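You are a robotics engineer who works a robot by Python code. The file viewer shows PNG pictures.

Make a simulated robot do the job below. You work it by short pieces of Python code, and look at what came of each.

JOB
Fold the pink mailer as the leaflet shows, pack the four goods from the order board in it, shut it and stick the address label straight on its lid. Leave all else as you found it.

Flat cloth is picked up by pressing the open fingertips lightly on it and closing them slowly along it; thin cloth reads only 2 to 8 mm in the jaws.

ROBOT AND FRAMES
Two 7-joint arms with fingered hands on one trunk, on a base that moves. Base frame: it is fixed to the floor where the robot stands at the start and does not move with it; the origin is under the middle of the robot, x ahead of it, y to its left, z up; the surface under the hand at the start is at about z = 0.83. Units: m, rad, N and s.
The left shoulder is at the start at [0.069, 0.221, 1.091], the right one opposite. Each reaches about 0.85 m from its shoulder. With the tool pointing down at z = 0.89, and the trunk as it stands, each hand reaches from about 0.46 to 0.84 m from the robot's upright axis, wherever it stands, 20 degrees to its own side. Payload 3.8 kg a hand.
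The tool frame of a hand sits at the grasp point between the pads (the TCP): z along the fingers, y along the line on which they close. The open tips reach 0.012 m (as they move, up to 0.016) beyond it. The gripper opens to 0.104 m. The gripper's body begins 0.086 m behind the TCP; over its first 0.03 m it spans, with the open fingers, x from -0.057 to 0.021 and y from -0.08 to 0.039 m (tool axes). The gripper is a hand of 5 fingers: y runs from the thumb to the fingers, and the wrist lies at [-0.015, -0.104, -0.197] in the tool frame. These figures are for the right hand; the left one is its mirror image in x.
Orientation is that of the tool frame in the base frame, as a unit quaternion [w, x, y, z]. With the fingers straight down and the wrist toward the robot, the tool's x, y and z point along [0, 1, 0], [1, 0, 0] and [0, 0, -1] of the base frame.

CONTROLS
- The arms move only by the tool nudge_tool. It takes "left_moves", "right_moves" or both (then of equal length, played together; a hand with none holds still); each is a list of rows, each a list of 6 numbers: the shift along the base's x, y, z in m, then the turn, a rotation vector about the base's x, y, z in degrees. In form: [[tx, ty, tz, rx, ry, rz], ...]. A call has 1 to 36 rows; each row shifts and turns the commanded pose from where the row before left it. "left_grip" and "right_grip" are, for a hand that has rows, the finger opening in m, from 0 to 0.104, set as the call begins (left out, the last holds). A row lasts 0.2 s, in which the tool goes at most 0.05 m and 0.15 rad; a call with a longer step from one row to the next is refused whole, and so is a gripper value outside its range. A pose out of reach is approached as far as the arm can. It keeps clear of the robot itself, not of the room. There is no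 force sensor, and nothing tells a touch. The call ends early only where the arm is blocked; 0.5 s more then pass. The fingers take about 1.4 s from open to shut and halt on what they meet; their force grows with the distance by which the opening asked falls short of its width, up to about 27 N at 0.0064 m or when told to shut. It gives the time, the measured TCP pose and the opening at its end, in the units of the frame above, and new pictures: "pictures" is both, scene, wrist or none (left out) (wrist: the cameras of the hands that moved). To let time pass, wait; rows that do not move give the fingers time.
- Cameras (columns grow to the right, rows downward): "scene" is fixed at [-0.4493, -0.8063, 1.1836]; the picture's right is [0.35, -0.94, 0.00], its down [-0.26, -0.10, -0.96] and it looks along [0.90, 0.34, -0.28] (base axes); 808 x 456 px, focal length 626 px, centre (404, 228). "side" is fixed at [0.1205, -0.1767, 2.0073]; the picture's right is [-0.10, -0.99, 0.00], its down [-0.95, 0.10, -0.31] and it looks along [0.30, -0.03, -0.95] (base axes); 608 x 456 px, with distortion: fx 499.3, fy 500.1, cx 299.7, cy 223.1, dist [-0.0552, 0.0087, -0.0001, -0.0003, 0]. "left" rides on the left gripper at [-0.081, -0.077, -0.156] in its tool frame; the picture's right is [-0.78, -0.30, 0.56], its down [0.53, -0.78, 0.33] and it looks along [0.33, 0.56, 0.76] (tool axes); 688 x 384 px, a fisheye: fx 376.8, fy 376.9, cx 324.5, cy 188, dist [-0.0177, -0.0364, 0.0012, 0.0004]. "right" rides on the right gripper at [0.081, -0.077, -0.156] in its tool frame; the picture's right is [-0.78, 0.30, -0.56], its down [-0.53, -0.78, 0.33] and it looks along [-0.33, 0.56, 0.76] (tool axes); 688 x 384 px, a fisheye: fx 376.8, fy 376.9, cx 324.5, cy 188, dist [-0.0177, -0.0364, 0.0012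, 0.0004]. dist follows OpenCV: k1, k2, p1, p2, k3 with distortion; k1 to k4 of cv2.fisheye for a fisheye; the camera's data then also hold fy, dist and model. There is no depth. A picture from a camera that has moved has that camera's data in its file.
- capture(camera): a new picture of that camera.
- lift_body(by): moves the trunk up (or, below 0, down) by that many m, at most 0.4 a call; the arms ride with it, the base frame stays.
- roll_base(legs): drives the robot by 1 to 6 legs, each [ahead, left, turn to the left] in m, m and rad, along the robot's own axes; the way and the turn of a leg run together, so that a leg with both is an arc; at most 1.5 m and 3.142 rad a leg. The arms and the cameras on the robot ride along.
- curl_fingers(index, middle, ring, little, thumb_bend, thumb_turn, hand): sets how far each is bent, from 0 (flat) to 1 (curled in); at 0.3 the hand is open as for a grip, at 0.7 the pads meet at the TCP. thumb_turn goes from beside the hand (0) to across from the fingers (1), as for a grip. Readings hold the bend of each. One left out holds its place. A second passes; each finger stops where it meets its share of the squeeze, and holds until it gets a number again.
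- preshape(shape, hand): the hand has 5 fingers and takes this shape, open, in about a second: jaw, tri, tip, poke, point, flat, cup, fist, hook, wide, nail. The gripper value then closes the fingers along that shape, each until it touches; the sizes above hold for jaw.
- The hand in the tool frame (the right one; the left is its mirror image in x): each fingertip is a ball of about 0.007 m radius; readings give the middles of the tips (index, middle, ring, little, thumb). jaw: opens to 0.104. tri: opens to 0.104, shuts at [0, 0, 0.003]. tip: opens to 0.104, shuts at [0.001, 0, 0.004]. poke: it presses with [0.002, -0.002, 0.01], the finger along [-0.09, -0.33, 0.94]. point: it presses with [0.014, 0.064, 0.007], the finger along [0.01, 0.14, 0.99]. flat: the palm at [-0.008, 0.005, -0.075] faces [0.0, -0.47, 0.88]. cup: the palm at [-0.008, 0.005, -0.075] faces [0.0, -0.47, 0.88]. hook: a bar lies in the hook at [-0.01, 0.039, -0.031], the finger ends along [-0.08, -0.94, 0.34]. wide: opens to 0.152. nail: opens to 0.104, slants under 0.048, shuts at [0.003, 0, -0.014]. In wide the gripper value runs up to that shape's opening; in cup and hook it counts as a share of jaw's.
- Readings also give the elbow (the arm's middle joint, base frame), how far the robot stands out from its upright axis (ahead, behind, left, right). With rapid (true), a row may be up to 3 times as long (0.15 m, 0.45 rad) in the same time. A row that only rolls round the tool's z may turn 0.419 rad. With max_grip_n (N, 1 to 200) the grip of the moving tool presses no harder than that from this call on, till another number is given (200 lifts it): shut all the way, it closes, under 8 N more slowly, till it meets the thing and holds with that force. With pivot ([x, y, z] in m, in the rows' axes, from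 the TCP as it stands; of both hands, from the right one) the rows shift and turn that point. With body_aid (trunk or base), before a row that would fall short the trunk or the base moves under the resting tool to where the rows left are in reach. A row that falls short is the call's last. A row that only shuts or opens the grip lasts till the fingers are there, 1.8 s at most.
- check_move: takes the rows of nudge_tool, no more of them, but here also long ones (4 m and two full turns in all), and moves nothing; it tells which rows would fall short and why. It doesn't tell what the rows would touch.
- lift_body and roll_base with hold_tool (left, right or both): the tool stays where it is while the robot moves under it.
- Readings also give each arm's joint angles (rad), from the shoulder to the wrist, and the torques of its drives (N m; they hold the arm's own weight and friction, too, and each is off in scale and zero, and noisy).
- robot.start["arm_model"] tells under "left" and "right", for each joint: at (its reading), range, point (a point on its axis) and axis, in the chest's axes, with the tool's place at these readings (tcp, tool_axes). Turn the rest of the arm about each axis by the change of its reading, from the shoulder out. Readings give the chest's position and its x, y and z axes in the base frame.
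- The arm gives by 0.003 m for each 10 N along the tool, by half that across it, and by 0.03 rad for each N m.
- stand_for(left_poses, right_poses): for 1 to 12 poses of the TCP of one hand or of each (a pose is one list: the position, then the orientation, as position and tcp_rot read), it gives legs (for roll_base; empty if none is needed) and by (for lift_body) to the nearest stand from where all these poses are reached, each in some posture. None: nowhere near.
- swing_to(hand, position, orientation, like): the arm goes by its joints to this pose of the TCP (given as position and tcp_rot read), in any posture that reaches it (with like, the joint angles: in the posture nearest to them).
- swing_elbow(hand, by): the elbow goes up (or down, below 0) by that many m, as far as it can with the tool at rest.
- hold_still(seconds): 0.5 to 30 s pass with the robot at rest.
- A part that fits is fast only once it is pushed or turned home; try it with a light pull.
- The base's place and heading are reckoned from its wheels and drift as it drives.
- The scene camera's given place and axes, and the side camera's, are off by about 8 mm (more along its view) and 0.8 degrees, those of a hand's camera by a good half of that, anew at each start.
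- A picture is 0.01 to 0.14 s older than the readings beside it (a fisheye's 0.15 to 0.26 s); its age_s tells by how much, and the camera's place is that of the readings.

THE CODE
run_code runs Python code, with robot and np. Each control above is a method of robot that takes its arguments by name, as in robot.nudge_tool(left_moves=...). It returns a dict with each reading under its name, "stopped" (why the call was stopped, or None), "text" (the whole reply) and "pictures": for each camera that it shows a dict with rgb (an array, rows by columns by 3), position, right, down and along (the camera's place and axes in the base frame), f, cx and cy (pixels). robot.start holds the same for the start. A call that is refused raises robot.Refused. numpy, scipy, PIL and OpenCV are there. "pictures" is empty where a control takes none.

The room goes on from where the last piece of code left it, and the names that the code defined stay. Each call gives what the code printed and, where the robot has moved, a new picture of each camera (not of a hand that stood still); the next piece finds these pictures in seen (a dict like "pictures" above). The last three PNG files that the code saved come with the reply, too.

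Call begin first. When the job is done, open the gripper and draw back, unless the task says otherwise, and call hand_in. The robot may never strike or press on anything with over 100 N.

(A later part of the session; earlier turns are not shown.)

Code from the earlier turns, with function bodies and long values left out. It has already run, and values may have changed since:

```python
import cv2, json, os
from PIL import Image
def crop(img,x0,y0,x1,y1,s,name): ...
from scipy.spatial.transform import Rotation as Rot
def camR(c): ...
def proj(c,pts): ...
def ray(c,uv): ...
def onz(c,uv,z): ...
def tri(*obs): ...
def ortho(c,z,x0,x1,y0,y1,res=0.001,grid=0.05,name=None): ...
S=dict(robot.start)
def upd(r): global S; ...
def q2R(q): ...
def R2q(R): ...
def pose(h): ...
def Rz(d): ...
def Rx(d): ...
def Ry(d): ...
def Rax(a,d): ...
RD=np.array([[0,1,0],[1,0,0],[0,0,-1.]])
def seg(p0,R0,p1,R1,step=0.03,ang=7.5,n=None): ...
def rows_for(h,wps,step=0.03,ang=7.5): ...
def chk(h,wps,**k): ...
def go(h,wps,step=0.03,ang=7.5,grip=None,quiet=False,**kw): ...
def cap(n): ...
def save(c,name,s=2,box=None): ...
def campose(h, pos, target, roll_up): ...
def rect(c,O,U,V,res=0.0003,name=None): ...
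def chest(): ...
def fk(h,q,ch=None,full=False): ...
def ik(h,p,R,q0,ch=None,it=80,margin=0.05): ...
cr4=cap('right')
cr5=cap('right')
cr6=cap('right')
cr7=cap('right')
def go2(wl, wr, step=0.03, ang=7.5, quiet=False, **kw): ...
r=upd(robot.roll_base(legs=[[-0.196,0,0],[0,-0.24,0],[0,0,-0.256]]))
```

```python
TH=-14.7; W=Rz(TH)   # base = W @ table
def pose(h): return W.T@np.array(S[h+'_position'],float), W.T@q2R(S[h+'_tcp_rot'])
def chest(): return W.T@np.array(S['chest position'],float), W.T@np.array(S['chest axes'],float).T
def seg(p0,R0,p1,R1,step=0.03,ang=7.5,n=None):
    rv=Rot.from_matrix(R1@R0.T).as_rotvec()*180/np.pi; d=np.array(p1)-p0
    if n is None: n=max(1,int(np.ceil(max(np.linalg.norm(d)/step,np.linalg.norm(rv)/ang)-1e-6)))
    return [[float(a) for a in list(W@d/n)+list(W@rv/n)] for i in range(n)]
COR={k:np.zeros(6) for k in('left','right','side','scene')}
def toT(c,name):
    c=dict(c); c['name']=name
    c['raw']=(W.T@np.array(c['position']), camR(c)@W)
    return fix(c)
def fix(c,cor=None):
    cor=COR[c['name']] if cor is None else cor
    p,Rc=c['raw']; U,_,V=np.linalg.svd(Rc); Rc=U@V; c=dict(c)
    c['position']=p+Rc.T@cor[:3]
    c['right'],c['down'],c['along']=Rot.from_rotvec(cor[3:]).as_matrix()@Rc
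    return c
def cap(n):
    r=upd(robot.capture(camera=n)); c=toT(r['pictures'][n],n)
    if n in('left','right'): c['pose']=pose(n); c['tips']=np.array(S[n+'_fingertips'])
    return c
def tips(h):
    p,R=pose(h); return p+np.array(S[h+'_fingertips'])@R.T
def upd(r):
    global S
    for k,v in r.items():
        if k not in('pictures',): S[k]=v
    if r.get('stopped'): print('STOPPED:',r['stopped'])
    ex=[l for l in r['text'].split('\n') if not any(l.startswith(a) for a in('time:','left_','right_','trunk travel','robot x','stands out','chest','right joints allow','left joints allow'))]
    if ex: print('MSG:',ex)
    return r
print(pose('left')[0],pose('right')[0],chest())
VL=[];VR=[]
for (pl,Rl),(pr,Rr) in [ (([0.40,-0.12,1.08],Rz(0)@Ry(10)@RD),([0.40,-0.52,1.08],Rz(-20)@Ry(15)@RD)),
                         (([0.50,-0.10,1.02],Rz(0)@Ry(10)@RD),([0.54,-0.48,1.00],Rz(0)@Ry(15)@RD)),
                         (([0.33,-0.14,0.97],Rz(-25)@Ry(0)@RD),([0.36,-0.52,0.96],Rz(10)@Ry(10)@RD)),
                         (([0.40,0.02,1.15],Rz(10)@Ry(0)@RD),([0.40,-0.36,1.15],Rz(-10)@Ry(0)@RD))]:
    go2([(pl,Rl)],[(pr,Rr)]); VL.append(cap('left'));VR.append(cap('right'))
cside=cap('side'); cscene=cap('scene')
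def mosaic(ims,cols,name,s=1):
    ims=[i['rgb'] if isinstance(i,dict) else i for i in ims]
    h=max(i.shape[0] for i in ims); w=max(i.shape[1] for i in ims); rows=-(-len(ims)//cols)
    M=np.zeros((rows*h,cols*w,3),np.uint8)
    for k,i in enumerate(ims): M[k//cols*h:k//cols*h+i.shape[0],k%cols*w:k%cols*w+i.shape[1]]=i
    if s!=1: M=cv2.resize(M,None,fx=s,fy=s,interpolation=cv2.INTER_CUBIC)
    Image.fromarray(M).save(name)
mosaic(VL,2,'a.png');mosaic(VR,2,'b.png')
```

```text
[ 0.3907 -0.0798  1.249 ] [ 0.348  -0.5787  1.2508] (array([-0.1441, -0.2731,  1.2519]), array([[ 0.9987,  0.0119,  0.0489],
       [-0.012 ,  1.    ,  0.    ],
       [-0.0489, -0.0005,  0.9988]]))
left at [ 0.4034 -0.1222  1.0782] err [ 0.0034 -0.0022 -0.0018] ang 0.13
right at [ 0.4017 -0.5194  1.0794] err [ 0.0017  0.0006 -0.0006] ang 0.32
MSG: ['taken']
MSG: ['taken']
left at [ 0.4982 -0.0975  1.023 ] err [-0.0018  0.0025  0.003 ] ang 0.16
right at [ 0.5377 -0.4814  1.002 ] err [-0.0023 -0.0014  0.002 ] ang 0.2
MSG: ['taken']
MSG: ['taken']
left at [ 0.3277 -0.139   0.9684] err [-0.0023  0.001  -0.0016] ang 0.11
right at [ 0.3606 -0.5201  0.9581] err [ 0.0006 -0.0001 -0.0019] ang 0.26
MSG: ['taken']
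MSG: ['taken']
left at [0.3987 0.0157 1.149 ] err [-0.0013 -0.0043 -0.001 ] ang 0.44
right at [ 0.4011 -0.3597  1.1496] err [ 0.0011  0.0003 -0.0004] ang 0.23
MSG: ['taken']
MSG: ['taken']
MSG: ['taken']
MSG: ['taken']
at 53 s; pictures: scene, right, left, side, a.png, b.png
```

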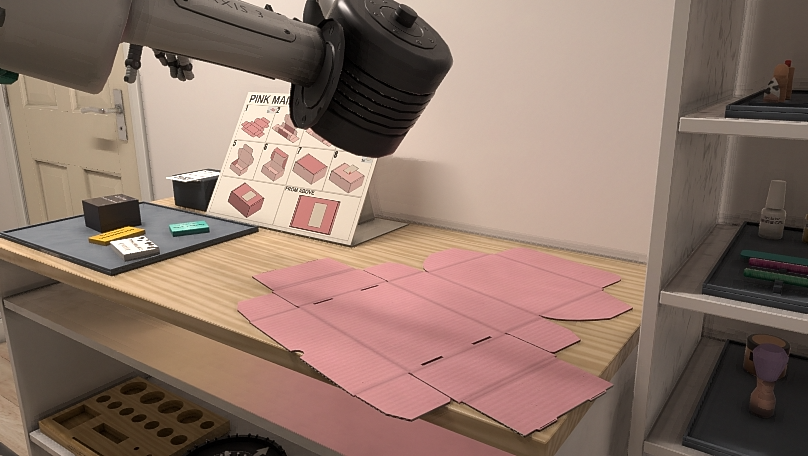

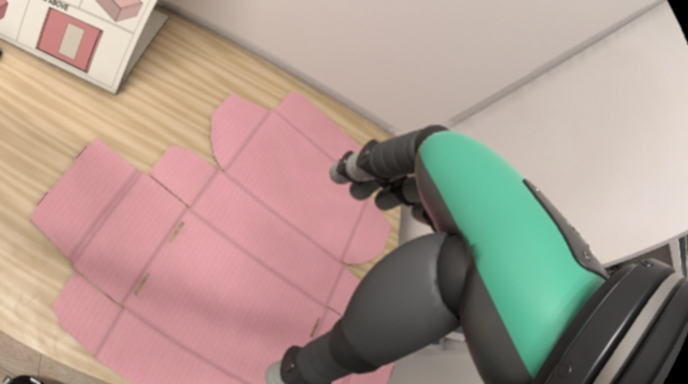

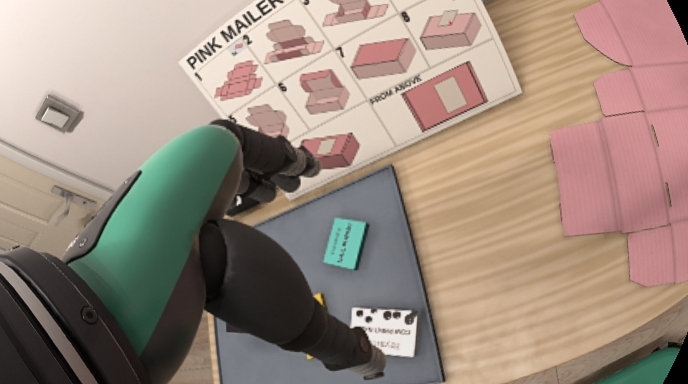

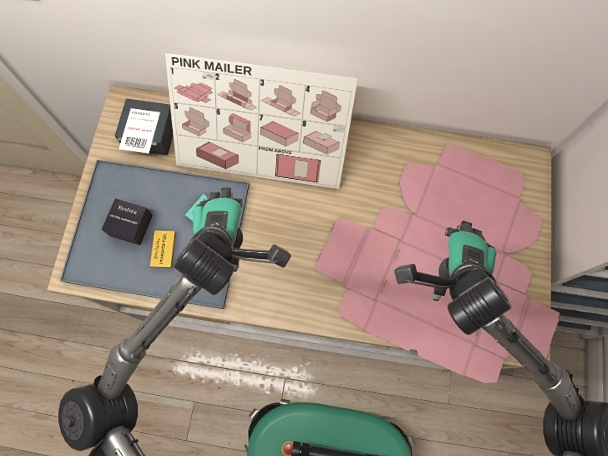

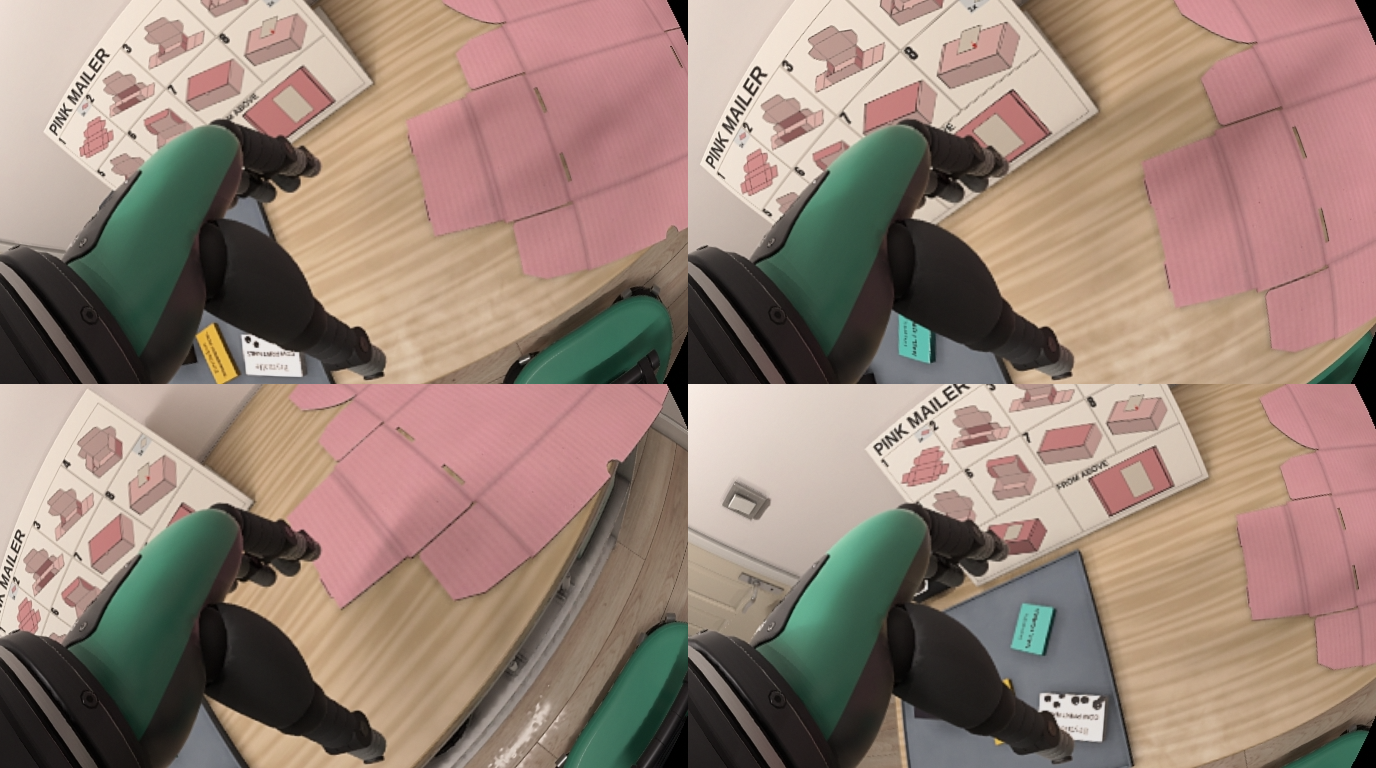

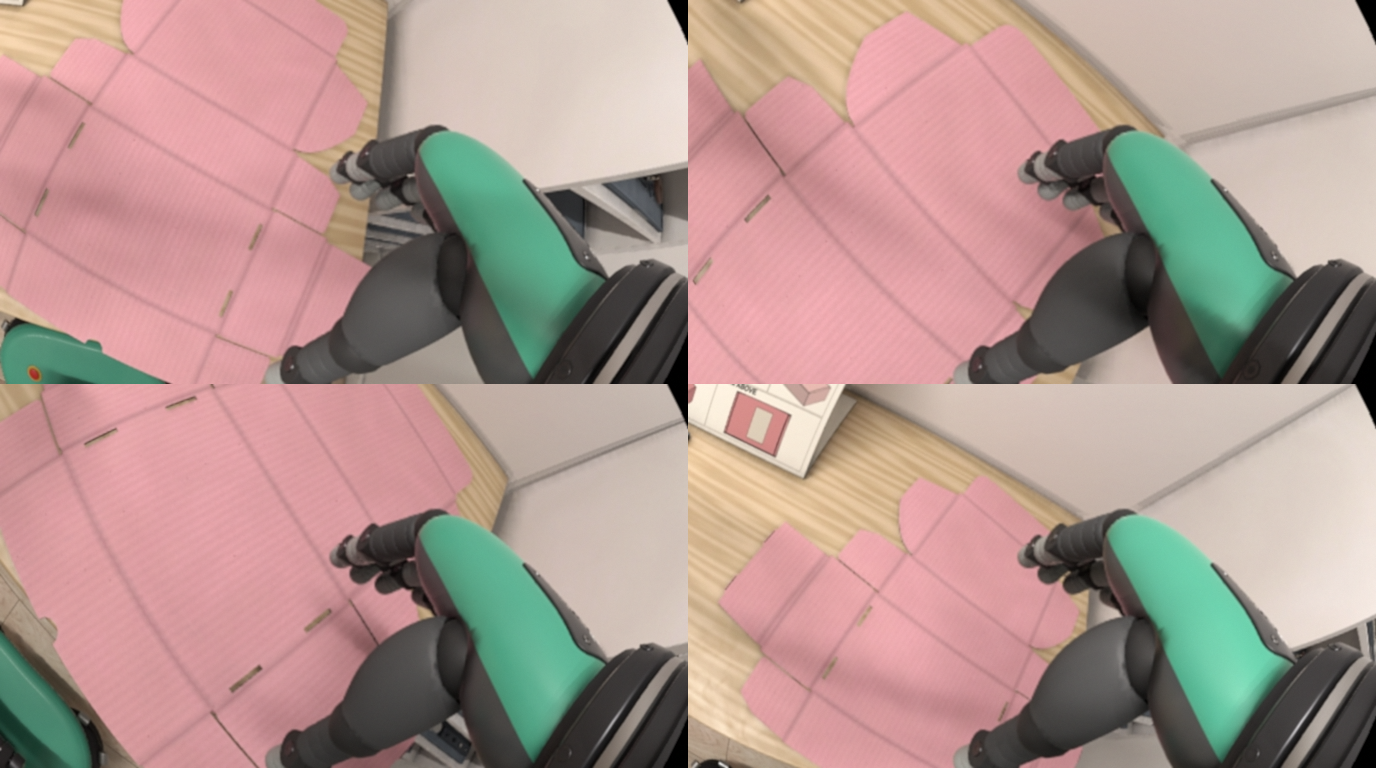

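```python
from scipy.optimize import least_squares
obs=[(VL[0],dict(A=(524,74),B=(573,204),S1=(540,99),S2=(565,166),E=(408,121),F=(436,236),G=(373,83),H=(44,132),J=(506,23),S3=(676,56))),
(VL[1],dict(A=(593,107),B=(640,268),S1=(611,142),S2=(636,224),E=(455,163),F=(489,308),G=(410,112),J=(568,42),H=(11,165))),
(VL[2],dict(A=(383,39),B=(473,119),S1=(405,50),S2=(453,90),F=(342,224),G=(255,118))),
(VL[3],dict(A=(643,110),B=(669,224),S1=(654,133),S2=(668,193),E=(550,131),F=(564,236),G=(520,93),H=(178,63),I=(393,167),J=(632,65))),
(VR[0],dict(A=(92,104),B=(24,231),C=(272,210),D=(218,337),S1=(76,135),S2=(41,202),S3=(256,237),S4=(227,303),J=(133,54),K=(298,151))),
(VR[1],dict(A=(96,175),S1=(69,209),S2=(14,270),J=(162,124))),
(VR[2],dict(B=(62,69),D=(213,328),C=(348,214),S1=(181,19),S2=(101,52),S3=(318,236),S4=(246,295))),
(VR[3],dict(A=(190,207),B=(122,305),S1=(177,231),S2=(141,284),E=(97,140),F=(32,218),G=(116,93),J=(223,171),K=(344,263),S3=(316,326))),
(cside,dict(A=(400,240),B=(376,301),C=(496,282),D=(476,344),S1=(396,254),S2=(384,285),S3=(489,296),S4=(478,328),E=(336,220),F=(314,269),G=(339,188),H=(165,53),I=(248,183))),
(cscene,dict(A=(387,281),B=(300,306),C=(506,334),D=(411,374),S1=(369,287),S2=(322,301),S3=(481,341),S4=(432,361),E=(324,257),F=(252,277),G=(351,245),H=(248,93),I=(258,227)))]
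names=sorted({k for c,o in obs for k in o}); planar=[n for n in names if n not in 'GHI']
X0={n:tri(*[(c,o[n]) for c,o in obs if n in o])[0] for n in names}
cams=['left','right','side','scene']
tipobs={'left':((311,163),(370,360)),'right':((345,170),(280,372))}
def unpack(x):
    cor={k:x[6*i:6*i+6] for i,k in enumerate(cams)}; z=x[24]
    X={n:x[25+3*i:28+3*i].copy() for i,n in enumerate(names)}
    return cor,z,X
def resid(x):
    cor,z,X=unpack(x); r=[]
    for c,o in obs:
        cc=fix(c,cor[c['name']]); ks=list(o)
        r+=list(((proj(cc,[X[k] for k in ks])-np.array([o[k] for k in ks]))/1.2).ravel())
    for n in planar: r.append((X[n][2]-z)/0.0005)
    for k in cams:
        s=(0.003,0.008) if k in('left','right') else (0.012,0.02)
        r+=list(cor[k][:3]/s[0])+list(cor[k][3:]/s[1])
    return np.array(r)
x0=np.r_[np.zeros(24),0.83,np.concatenate([X0[n] for n in names])]
sol=least_squares(resid,x0,loss='soft_l1'); cor,z,X=unpack(sol.x)
print(np.sqrt(np.mean(sol.fun**2)),z); print(cor); 
for n in names: print(n,X[n])
for h,c in(('left',VL[0]),('right',VR[0])):
    p,R=c['pose']; print(h,proj(c,p+c['tips']@R.T).round(),proj(fix(c,cor[h]),p+c['tips']@R.T).round())
ims=[]
for h,c in(('left',VL[0]),('right',VR[0])):
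    p,R=c['pose']; im=cv2.resize(c['rgb'],None,fx=3,fy=3,interpolation=cv2.INTER_CUBIC)
    cc=fix(c,cor[h])
    for t in p+c['tips']@R.T:
        uv=proj(cc,t)[0]; rad=0.007/np.linalg.norm(t-cc['position'])*377
        cv2.circle(im,(int(uv[0]*3+1),int(uv[1]*3+1)),int(rad*3),(255,255,0),1)
    ims.append(im[330:,650:1350])
mosaic(ims,2,'a.png')
```

```text
0.713002948464448 0.8342579639031638
{'left': array([-0.0026,  0.0027, -0.0043,  0.0012, -0.0056, -0.0001]), 'right': array([ 0.0003, -0.0027, -0.0025, -0.0073,  0.0015, -0.0047]), 'side': array([-0.0058,  0.0008,  0.0002,  0.0004, -0.0038, -0.0034]), 'scene': array([-0.004 , -0.0074,  0.0056, -0.0019, -0.0075, -0.0078])}
A [ 0.5276 -0.3296  0.8342]
B [ 0.3716 -0.2845  0.8342]
C [ 0.4582 -0.5693  0.8342]
D [ 0.3025 -0.527   0.8342]
E [ 0.5618 -0.1728  0.8343]
F [ 0.4239 -0.1331  0.8342]
G [ 0.6392 -0.1634  0.8339]
H [0.7885 0.2558 1.0952]
I [0.6138 0.0614 0.8406]
J [ 0.5999 -0.3582  0.8343]
K [ 0.5361 -0.5893  0.8342]
S1 [ 0.4889 -0.3237  0.8343]
S2 [ 0.4084 -0.3004  0.8344]
S3 [ 0.4223 -0.5548  0.8342]
S4 [ 0.3412 -0.5324  0.8343]
left [[308. 165.]
 [287. 181.]
 [262. 191.]
 [224. 199.]
 [368. 363.]] [[311. 161.]
 [290. 177.]
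 [265. 186.]
 [228. 194.]
 [371. 354.]]
right [[341. 162.]
 [362. 176.]
 [383. 189.]
 [419. 200.]
 [280. 362.]] [[341. 169.]
 [362. 183.]
 [383. 196.]
 [418. 207.]
 [281. 368.]]
at 53 s; pictures: a.png
```

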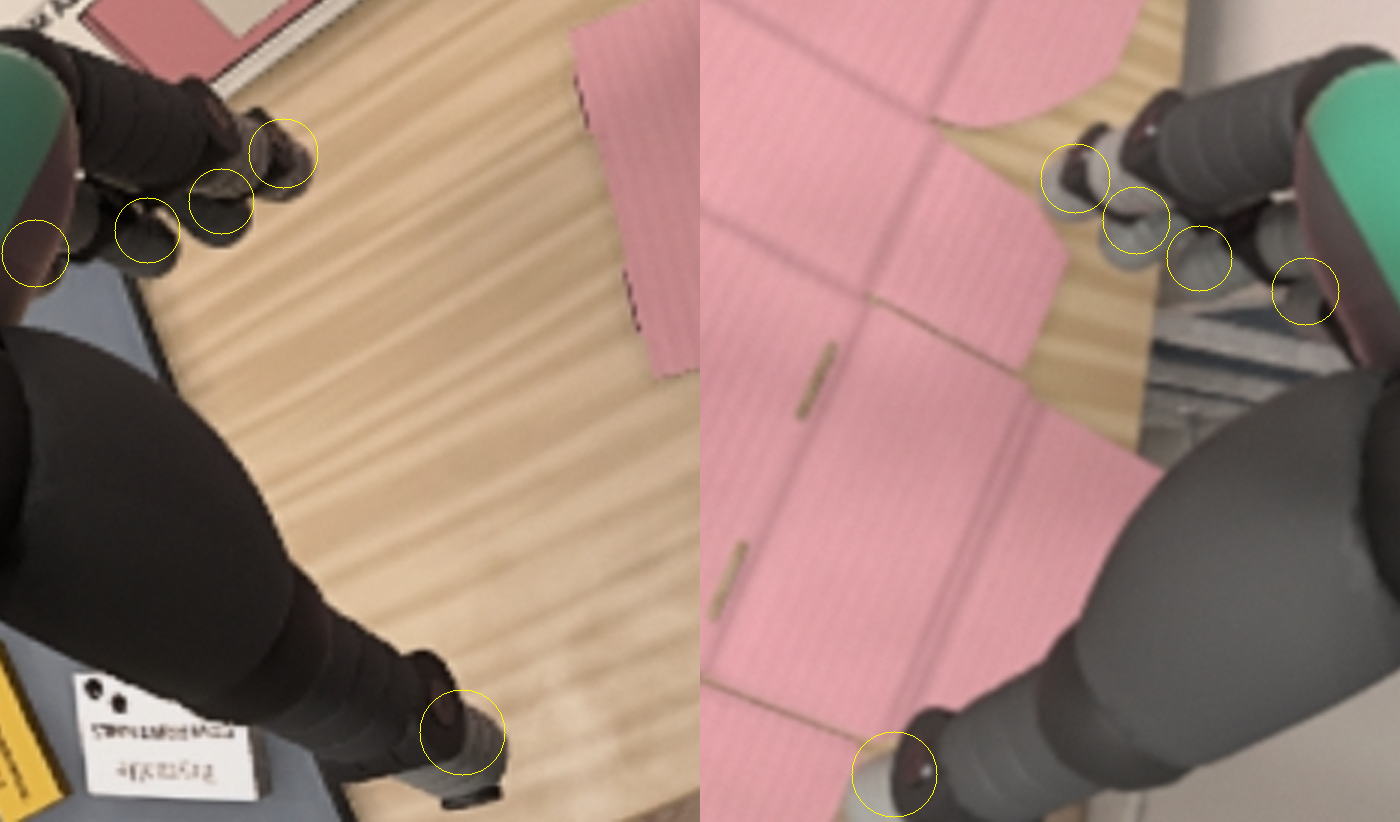

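```python
for k in cams: COR[k]=cor[k].copy()
def upd(r):
    global S
    for k,v in r.items():
        if k not in('pictures',): S[k]=v
    if r.get('stopped'): print('STOPPED:',r['stopped'])
    ex=[l for l in r['text'].split('\n') if not any(l.startswith(a) for a in('time:','left_','right_','trunk travel','robot x','stands out','chest','right joints allow','left joints allow','taken'))]
    if ex: print('MSG:',ex)
    r['ex']=ex
    return r
CMD={h:pose(h) for h in('left','right')}
def sync(h=None):
    for k in([h] if h else('left','right')): CMD[k]=pose(k)
def mv(left=None,right=None,step=0.03,ang=7.5,quiet=False,n=None,**kw):
    """left/right: lists of (p,R) waypoints in table axes (None holds)"""
    wp={'left':left,'right':right}; hs=[h for h in wp if wp[h] is not None]
    cur={h:CMD[h] for h in hs}; rows={h:[] for h in hs}
    for i in range(len(wp[hs[0]])):
        tg={}
        for h in hs:
            a=wp[h][i] or (None,None)
            tg[h]=(cur[h][0] if a[0] is None else np.array(a[0],float),cur[h][1] if a[1] is None else a[1])
        m=n or max(len(seg(*cur[h],*tg[h],step,ang)) for h in hs)
        for h in hs: rows[h]+=seg(*cur[h],*tg[h],n=m); cur[h]=tg[h]
    N=len(rows[hs[0]]); bad=False
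    for i in range(0,N,36):
        r=upd(robot.nudge_tool(**{h+'_moves':rows[h][i:i+36] for h in hs},**kw))
        if r['stopped'] or any('short' in l for l in r['ex']): bad=True; break
    for h in hs:
        p,R=pose(h); e=p-cur[h][0]; a=np.degrees(Rot.from_matrix(R@cur[h][1].T).magnitude())
        if np.linalg.norm(e)>0.015 or a>5: bad=True
        if not quiet or bad: print(h,p,'err mm',np.round(e*1000,1),'ang',round(a,2),'gap',S[h+'_finger_gap'])
    for h in hs: CMD[h]=pose(h) if bad else cur[h]
    if bad: raise RuntimeError('move fell short or was stopped')
    return r
def force(h,t0=None):
    q=S[h+'_joint angles']; P_,R_,pts,axs=fk(h,q,None,True)
    J=np.cross(axs,P_-pts); t=np.array(S[h+'_joint torques'])
    if t0 is None: return t
    return np.linalg.lstsq(J,-(t-t0),rcond=None)[0]
ctr=(X['A']+X['B']+X['C']+X['D'])/4; print(ctr)
Rp=Rz(0)@RD
mv(right=[([ctr[0],ctr[1],0.95],Rp),([ctr[0],ctr[1],0.86],Rp)],right_grip=0.085)
t0=force('right')
for z in np.arange(0.853,0.835,-0.002):
    mv(right=[([ctr[0],ctr[1],z],Rp)],quiet=True)
    print(round(z,4),pose('right')[0],'F',force('right',t0).round(1),'tipz',tips('right')[:,2],S['right_finger_gap'])
    if pose('right')[0][2]-z>0.003: break
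```

```text
[ 0.415  -0.4276  0.8342]
right [ 0.4137 -0.4266  0.8614] err mm [-1.3  1.   1.4] ang 0.3 gap 0.0841
0.853 [ 0.4141 -0.428   0.8553] F [-2.6 -1.8  2.5] tipz [0.8513 0.8514 0.8539 0.8714 0.853 ] 0.0841
0.851 [ 0.4137 -0.4258  0.8532] F [-0.4 -1.   1.1] tipz [0.8492 0.8493 0.8518 0.8693 0.8509] 0.0841
0.849 [ 0.4137 -0.4283  0.8504] F [-2.7 -1.9  2.2] tipz [0.8464 0.8465 0.849  0.8665 0.8481] 0.0841
0.847 [ 0.4136 -0.426   0.8479] F [-2.8 -2.1  2.9] tipz [0.8439 0.844  0.8465 0.864  0.8456] 0.0841
0.845 [ 0.4158 -0.427   0.8459] F [-3.3 -1.6  3. ] tipz [0.8419 0.842  0.8445 0.862  0.8436] 0.0841
0.843 [ 0.4144 -0.4282  0.8454] F [ 1.5 -0.2 -0.5] tipz [0.8414 0.8415 0.844  0.8615 0.8431] 0.0841
0.841 [ 0.4155 -0.4269  0.8438] F [ 0.3 -0.9  2.6] tipz [0.8401 0.8404 0.8428 0.8605 0.8411] 0.0835
0.839 [ 0.4159 -0.427   0.8438] F [-1.4 -1.5  6.2] tipz [0.8404 0.8402 0.8431 0.8607 0.8409] 0.0839
at 62 s; pictures: scene, right, side
```

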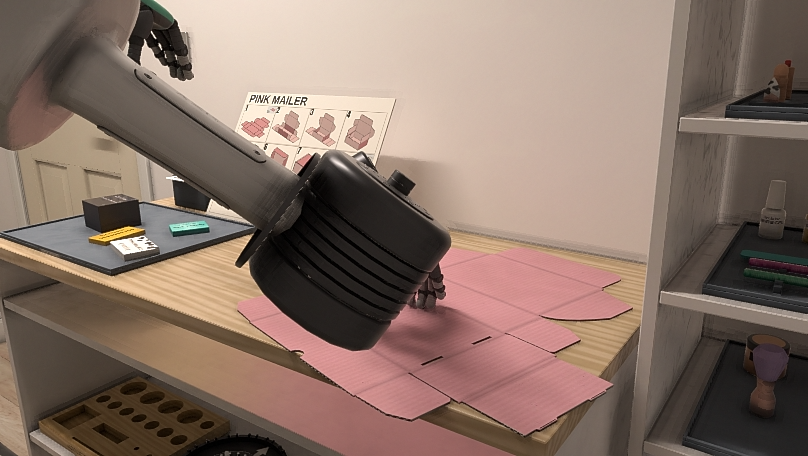

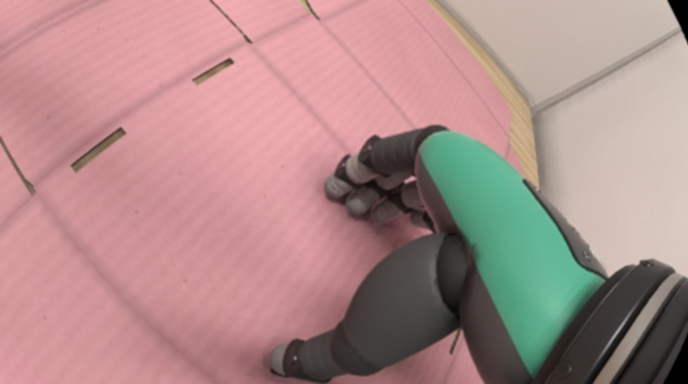

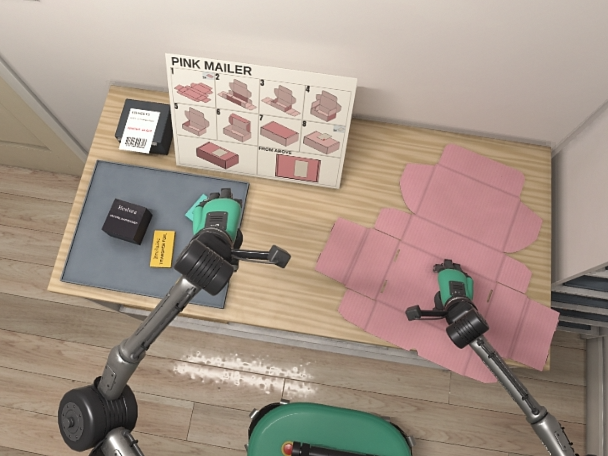

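```python
mv(right=[([ctr[0],ctr[1],0.88],Rp)])
def resid2(x):
    r=list(resid(x)); cor,z,X=unpack(x); r.append((z-0.8333)/0.0004)
    for h,c,o in(('left',VL[0],[(310,164),(290,180),(267,191),None,(370,361)]),('right',VR[0],[(341,170),(360,186),None,None,(278,371)])):
        p,R=c['pose']; uv=proj(fix(c,cor[h]),p+c['tips']@R.T)
        for a,b in zip(uv,o):
            if b: r+=list((a-b)/3)
    return np.array(r)
sol=least_squares(resid2,sol.x,loss='soft_l1'); cor,z,X=unpack(sol.x); print(cor,z)
for k in cams: COR[k]=cor[k].copy()
ctr=(X['A']+X['B']+X['C']+X['D'])/4
d=X['A']+X['B']-X['C']-X['D']; yaw=np.degrees(np.arctan2(d[1],d[0]))-90; print(ctr,yaw)
def inframe(c,o,yaw):
    c=dict(c); R=Rz(yaw); c['position']=R.T@(c['position']-np.array([o[0],o[1],0]))
    c['right'],c['down'],c['along']=camR(c)@R; return c
a=ortho(inframe(fix(VR[0]),ctr,yaw),0.8333,-0.18,0.42,-0.3,0.3,res=0.0005,grid=0.05,name='a.png')
a=ortho(inframe(fix(VR[3]),ctr,yaw),0.8333,-0.18,0.42,-0.3,0.3,res=0.0005,grid=0.05,name='b.png')
a=ortho(fix(cside),0.830,0.2,0.9,-0.8,0.55,res=0.001,grid=0.05,name='c.png')
```

```text
right [ 0.4141 -0.4273  0.8819] err mm [-0.9  0.3  1.9] ang 0.23 gap 0.0842
{'left': array([-0.0028,  0.0004, -0.0031,  0.0037, -0.007 , -0.0007]), 'right': array([ 0.0013, -0.0033, -0.0007, -0.0075,  0.0031, -0.0049]), 'side': array([-0.0048,  0.0007,  0.001 , -0.0003, -0.0036, -0.0034]), 'scene': array([-0.0029, -0.0072,  0.0066, -0.0013, -0.0077, -0.0079])} 0.8333654999609362
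[ 0.4163 -0.4283  0.8333] -16.033961217979382
at 63 s; pictures: scene, right, side, a.png, b.png, c.png
```

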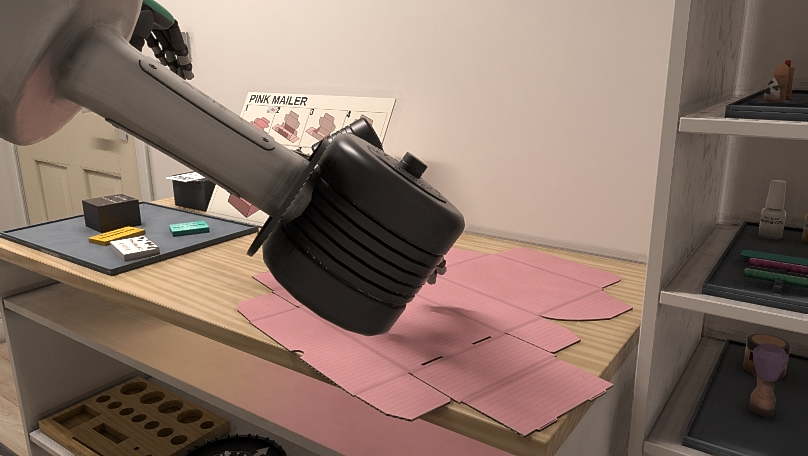

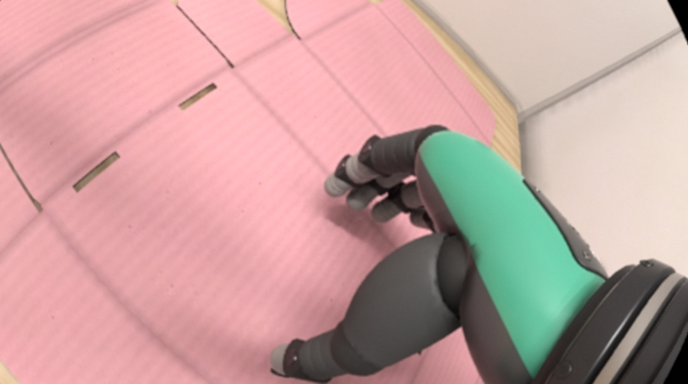

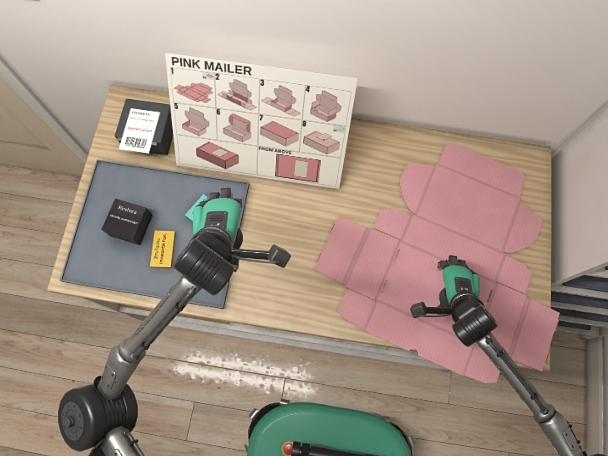

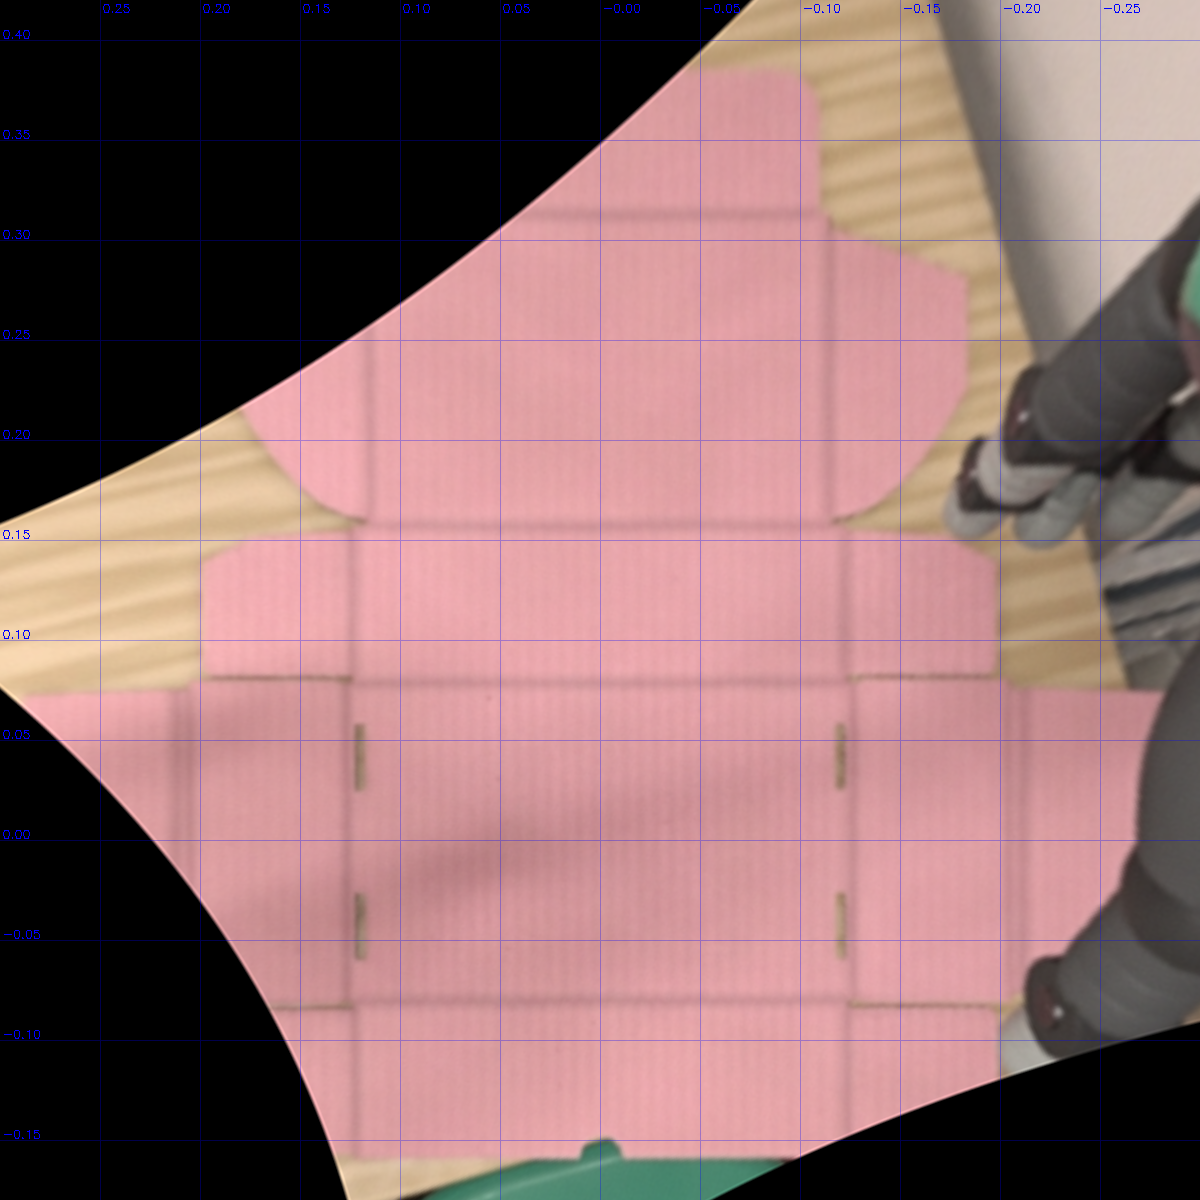

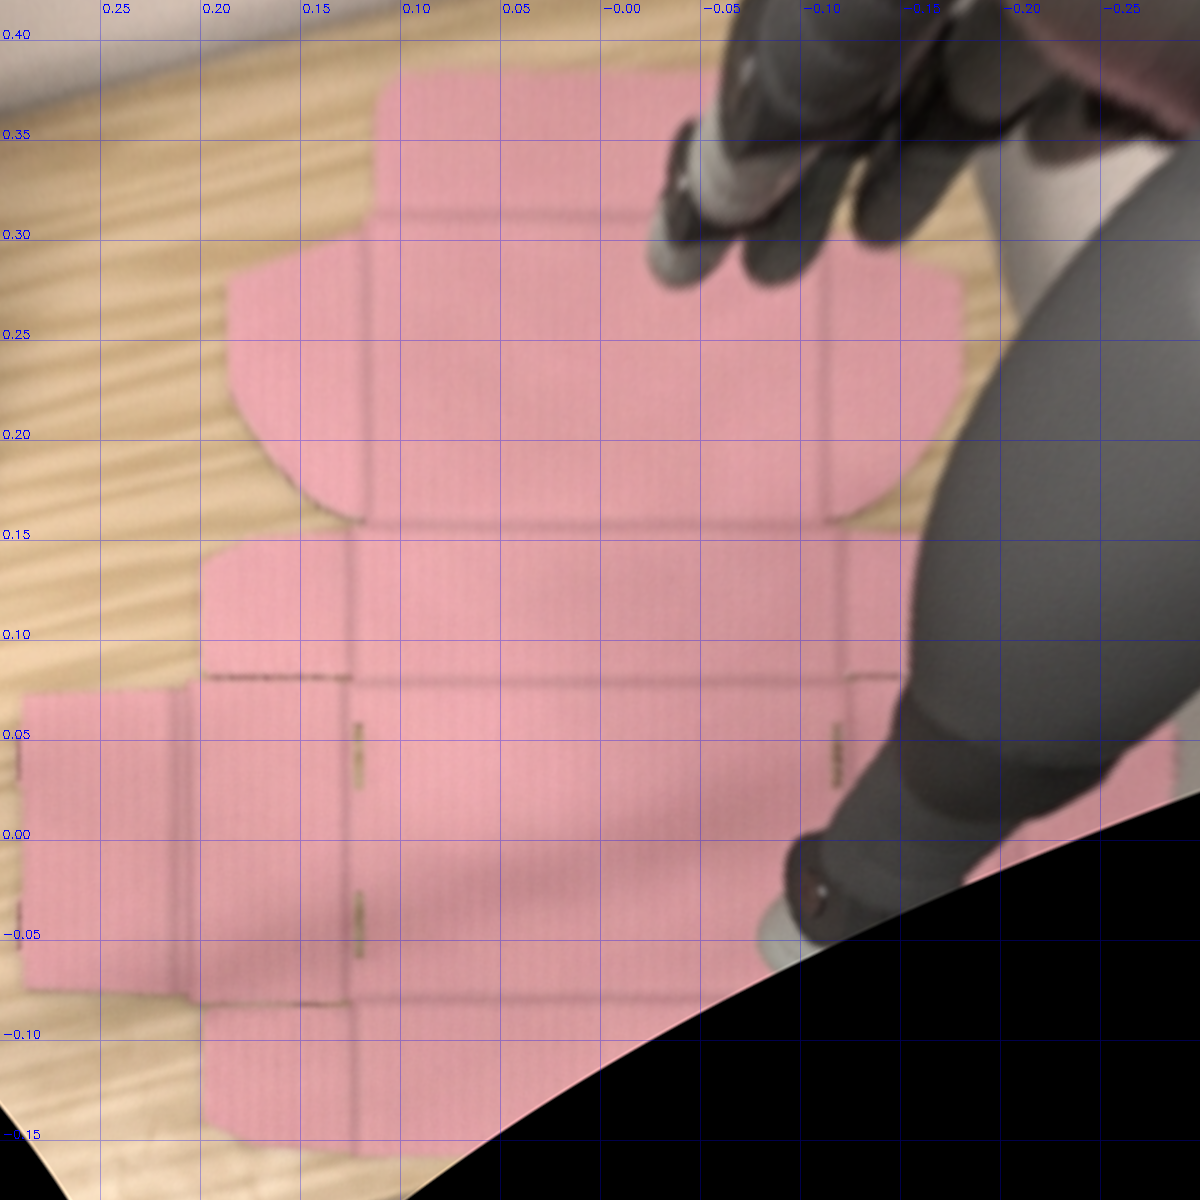

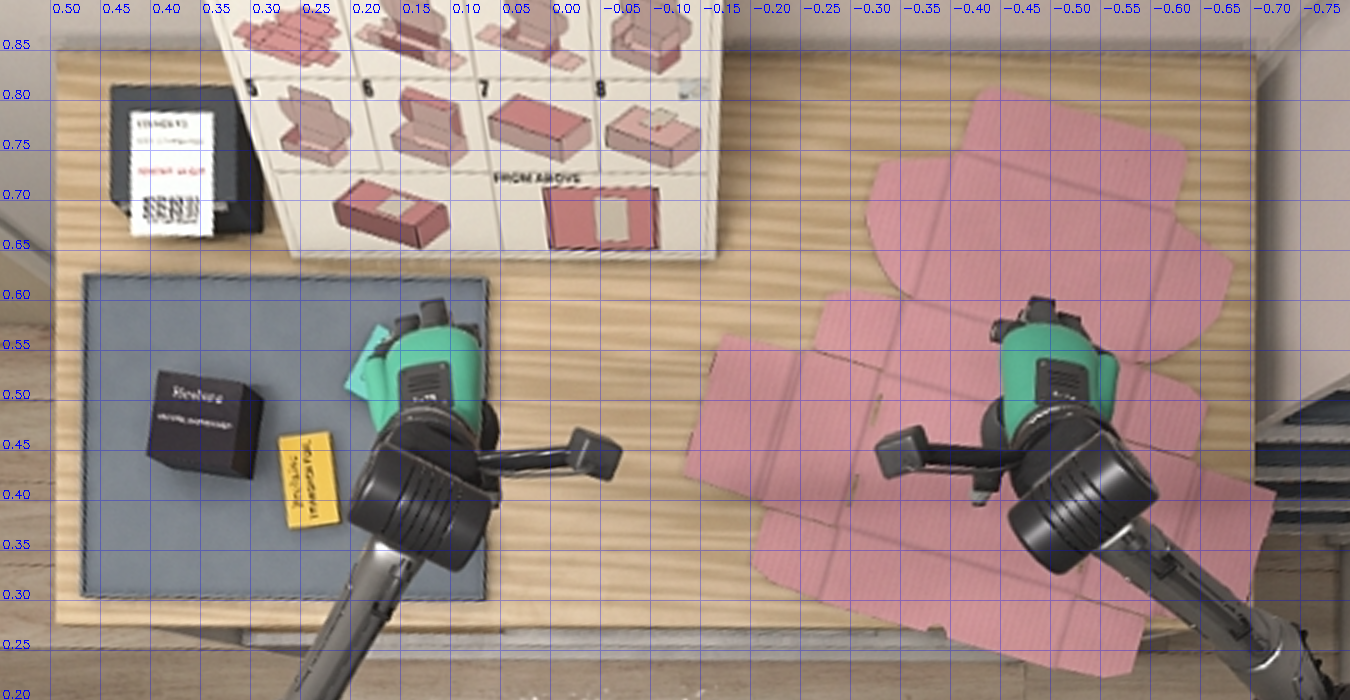

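```python
mv(right=[([0.42,-0.42,0.98],RD)],left=[([0.50,-0.20,1.02],Rz(-80)@Ry(-50)@RD)])
print(S['left_joint angles'],S['left_elbow'])
HS={}
def shot(n):
    upd(robot.hold_still(seconds=0.5)); c=cap('left'); c['rpose']=pose('right'); c['rtips']=np.array(S['right_fingertips']); c['bend']=S['right_bend']; HS[n]=c
    print(n,S['right_bend'],S['right_fingertips'],S['right_finger_gap'])
shot('jaw')
save(HS['jaw'],'a.png')
```

```text
left [ 0.5023 -0.1988  1.0235] err mm [2.3 1.2 3.5] ang 0.53 gap 0.1039
right [ 0.4215 -0.421   0.9796] err mm [ 1.5 -1.  -0.4] ang 0.18 gap 0.0844
[1.049, 0.232, -0.346, 0.531, 1.953, -1.412, -1.642] [0.1501, -0.0368, 1.1206]
jaw [0.37, 0.37, 0.37, 0.37, 0.38, 0.98] [[0.0063, 0.0501, 0.0038], [-0.0114, 0.0495, 0.0038], [-0.0268, 0.0496, 0.0012], [-0.044, 0.0511, -0.0164], [-0.0002, -0.0512, 0.0025]] 0.0844
at 68 s; pictures: scene, right, left, side, a.png
```

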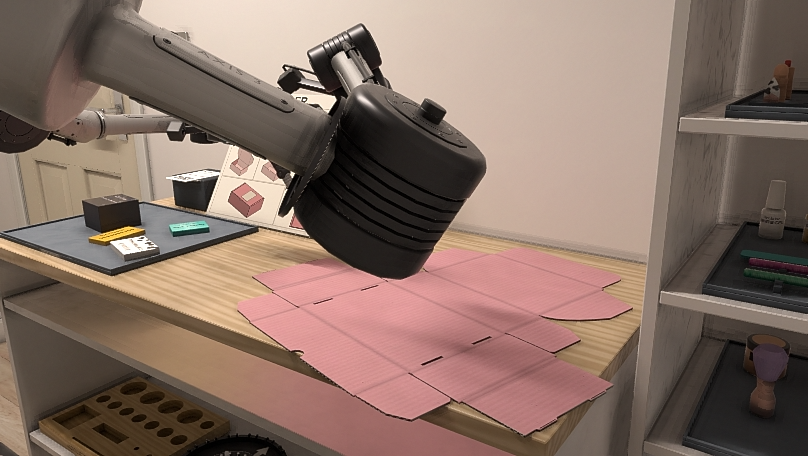

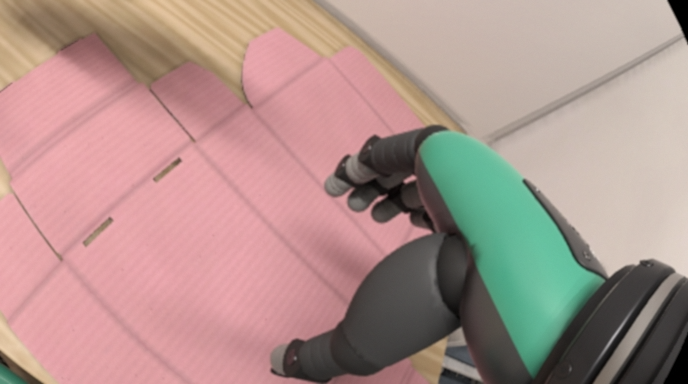

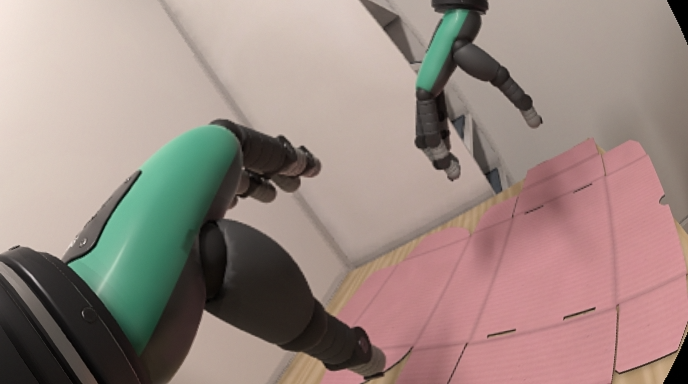

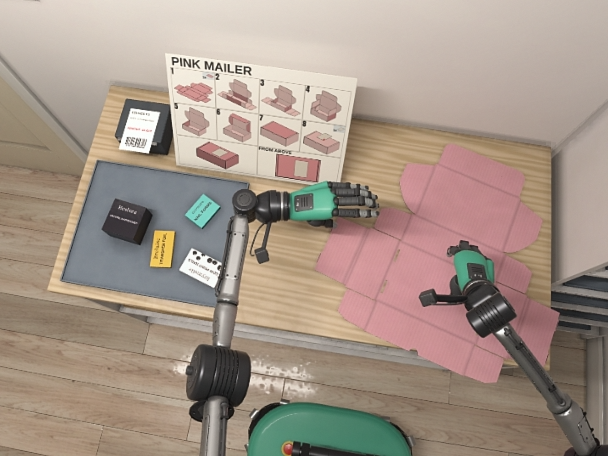

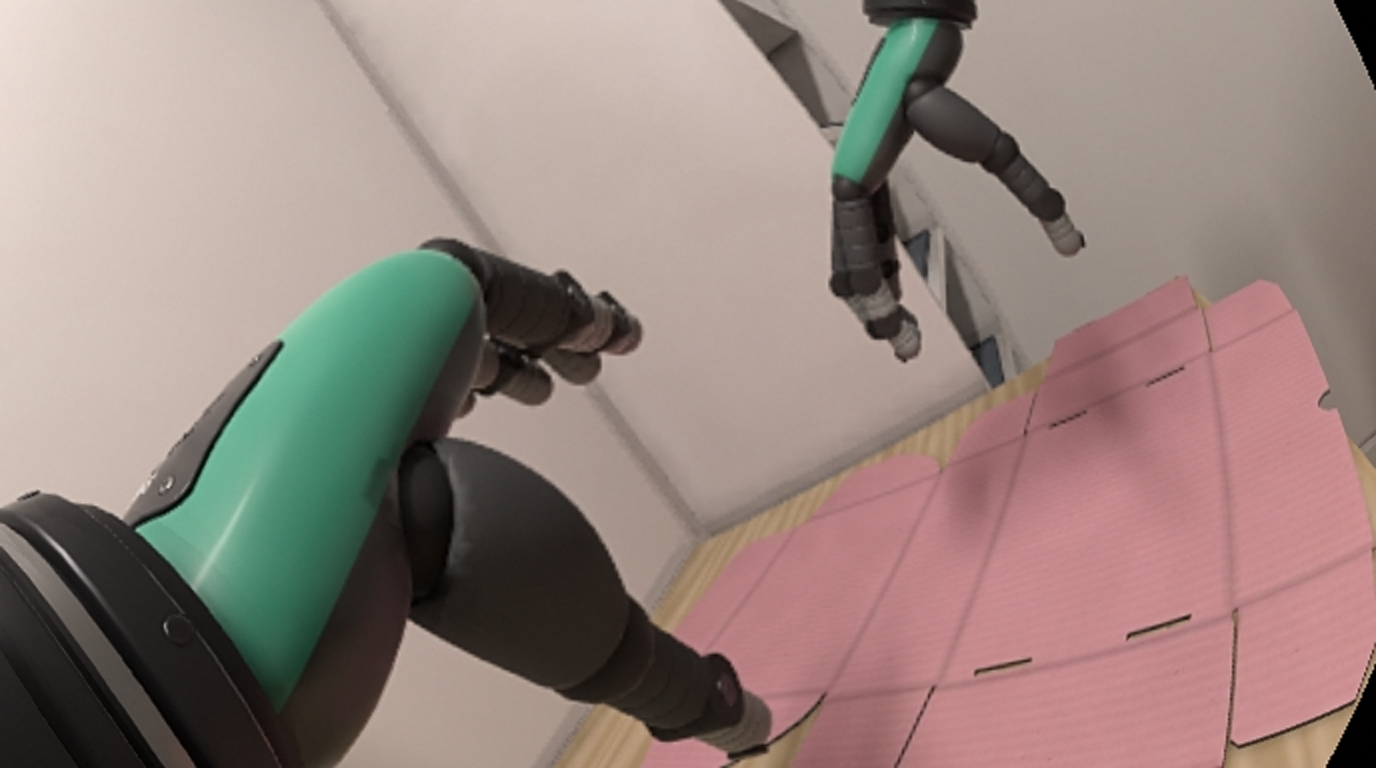

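```python
mv(right=[([0.40,-0.42,0.945],RD)])
def prof(n,x=0.005,res=0.0006):
    c=HS[n]; p,R=c['rpose']
    O=p+R@np.array([x,0.13,-0.2]); im=np.ascontiguousarray(rect(c,O,R@np.array([0,-0.24,0]),R@np.array([0,0,0.24]),res=res))
    ov=im.copy()
    for y in np.arange(-0.1,0.13,0.02): k=int((0.13-y)/res); cv2.line(ov,(k,0),(k,im.shape[0]),(0,0,255) if abs(y)>1e-6 else(255,0,0),1)
    for z in np.arange(-0.2,0.04,0.02): k=int((z+0.2)/res); cv2.line(ov,(0,k),(im.shape[1],k),(0,0,255) if abs(z)>1e-6 else(255,0,0),1)
    im=cv2.addWeighted(im,0.75,ov,0.25,0); cv2.putText(im,n,(5,20),0,0.6,(255,255,0),2)
    return im
shot('jaw')
upd(robot.nudge_tool(right_moves=[[0]*6],right_grip=0.0)); shot('jaw0')
for s in('poke','point','flat','hook','nail'):
    upd(robot.preshape(shape=s,hand='right')); shot(s)
upd(robot.nudge_tool(right_moves=[[0]*6],right_grip=0.045)); shot('nail45')
upd(robot.nudge_tool(right_moves=[[0]*6],right_grip=0.02)); shot('nail20')
upd(robot.nudge_tool(right_moves=[[0]*6],right_grip=0.0)); shot('nail0')
upd(robot.preshape(shape='tip',hand='right')); upd(robot.nudge_tool(right_moves=[[0]*6],right_grip=0.01)); shot('tip10')
upd(robot.curl_fingers(index=0,middle=1,ring=1,little=1,thumb_bend=0.0,thumb_turn=0,hand='right')); shot('idx0')
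mosaic([prof(n) for n in HS][:6],3,'a.png');mosaic([prof(n) for n in HS][6:],3,'b.png')
```

```text
right [ 0.4    -0.4205  0.9478] err mm [-0.  -0.5  2.8] ang 0.18 gap 0.0844
jaw [0.37, 0.37, 0.37, 0.37, 0.38, 0.98] [[0.0063, 0.0501, 0.0038], [-0.0114, 0.0495, 0.0038], [-0.0268, 0.0496, 0.0012], [-0.044, 0.0511, -0.0164], [-0.0002, -0.0512, 0.0025]] 0.0844
jaw0 [0.7, 0.71, 0.71, 0.71, 0.72, 1.0] [[0.0062, 0.0038, 0.0039], [-0.0117, 0.0028, 0.0035], [-0.0266, 0.0041, -0.0001], [-0.0432, 0.0062, -0.0127], [-0.0013, 0.0003, 0.0004]] 0.0
poke [0.71, 0.93, 0.95, 0.96, 1.0, 1.0] [[0.0025, 0.001, 0.0034], [-0.0087, -0.0033, -0.047], [-0.0249, -0.0069, -0.055], [-0.0376, -0.0084, -0.0611], [0.0066, -0.0036, -0.0419]] 0.0
point [0.29, 1.0, 1.0, 1.0, 1.0, 0.87] [[0.0125, 0.0591, 0.0038], [-0.0093, -0.0072, -0.0581], [-0.0249, -0.0103, -0.0622], [-0.0366, -0.0097, -0.0669], [0.018, 0.0312, -0.0267]] 0.0
flat [0.01, 0.0, 0.0, 0.0, 0.32, 0.0] [[0.0108, 0.0936, -0.021], [-0.0111, 0.1062, -0.0193], [-0.0324, 0.0975, -0.0233], [-0.0542, 0.0761, -0.0364], [0.0414, 0.0564, -0.0466]] 0.0
hook [0.59, 0.53, 0.58, 0.67, 0.79, 0.13] [[0.0079, 0.0328, -0.0166], [-0.0113, 0.037, -0.011], [-0.0276, 0.0305, -0.0143], [-0.0471, 0.0227, -0.0302], [0.0494, 0.0485, -0.0412]] 0.0397
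nail [0.3, 0.93, 0.95, 0.96, 0.18, 0.97] [[0.0003, 0.0589, 0.0017], [-0.0094, -0.0044, -0.0469], [-0.026, -0.0071, -0.0547], [-0.0363, -0.0083, -0.0615], [-0.0001, -0.059, 0.0025]] 0.0999
nail45 [0.61, 0.93, 0.95, 0.96, 0.4, 1.0] [[0.001, 0.0291, -0.0143], [-0.0094, -0.0044, -0.0469], [-0.0245, -0.0072, -0.0563], [-0.0373, -0.0075, -0.0625], [0.0017, -0.0299, -0.0153]] 0.0449
nail20 [0.72, 0.93, 0.95, 0.96, 0.5, 1.0] [[0.0031, 0.0169, -0.0138], [-0.0094, -0.0044, -0.0469], [-0.0248, -0.0068, -0.0551], [-0.0356, -0.007, -0.0624], [0.0025, -0.018, -0.0149]] 0.0196
nail0 [0.77, 0.97, 0.98, 0.99, 0.51, 1.0] [[0.0054, 0.0034, -0.0135], [-0.0091, -0.0044, -0.0539], [-0.0256, -0.0073, -0.0599], [-0.0362, -0.0069, -0.0663], [0.0028, -0.0053, -0.0152]] 0.0002
tip10 [0.66, 0.93, 0.95, 0.96, 0.66, 1.0] [[0.0005, 0.0119, 0.0039], [-0.0088, -0.0048, -0.0472], [-0.0247, -0.0073, -0.0546], [-0.0356, -0.0091, -0.0615], [-0.0001, -0.0126, 0.0026]] 0.0103
idx0 [0.28, 1.0, 1.0, 1.0, 0.03, 0.58] [[0.0078, 0.0612, 0.0016], [-0.0084, -0.0064, -0.0574], [-0.0251, -0.0092, -0.0622], [-0.0356, -0.0088, -0.0666], [0.0628, -0.0761, -0.0242]] 0.1345
at 94 s; pictures: scene, right, side, a.png, b.png
```

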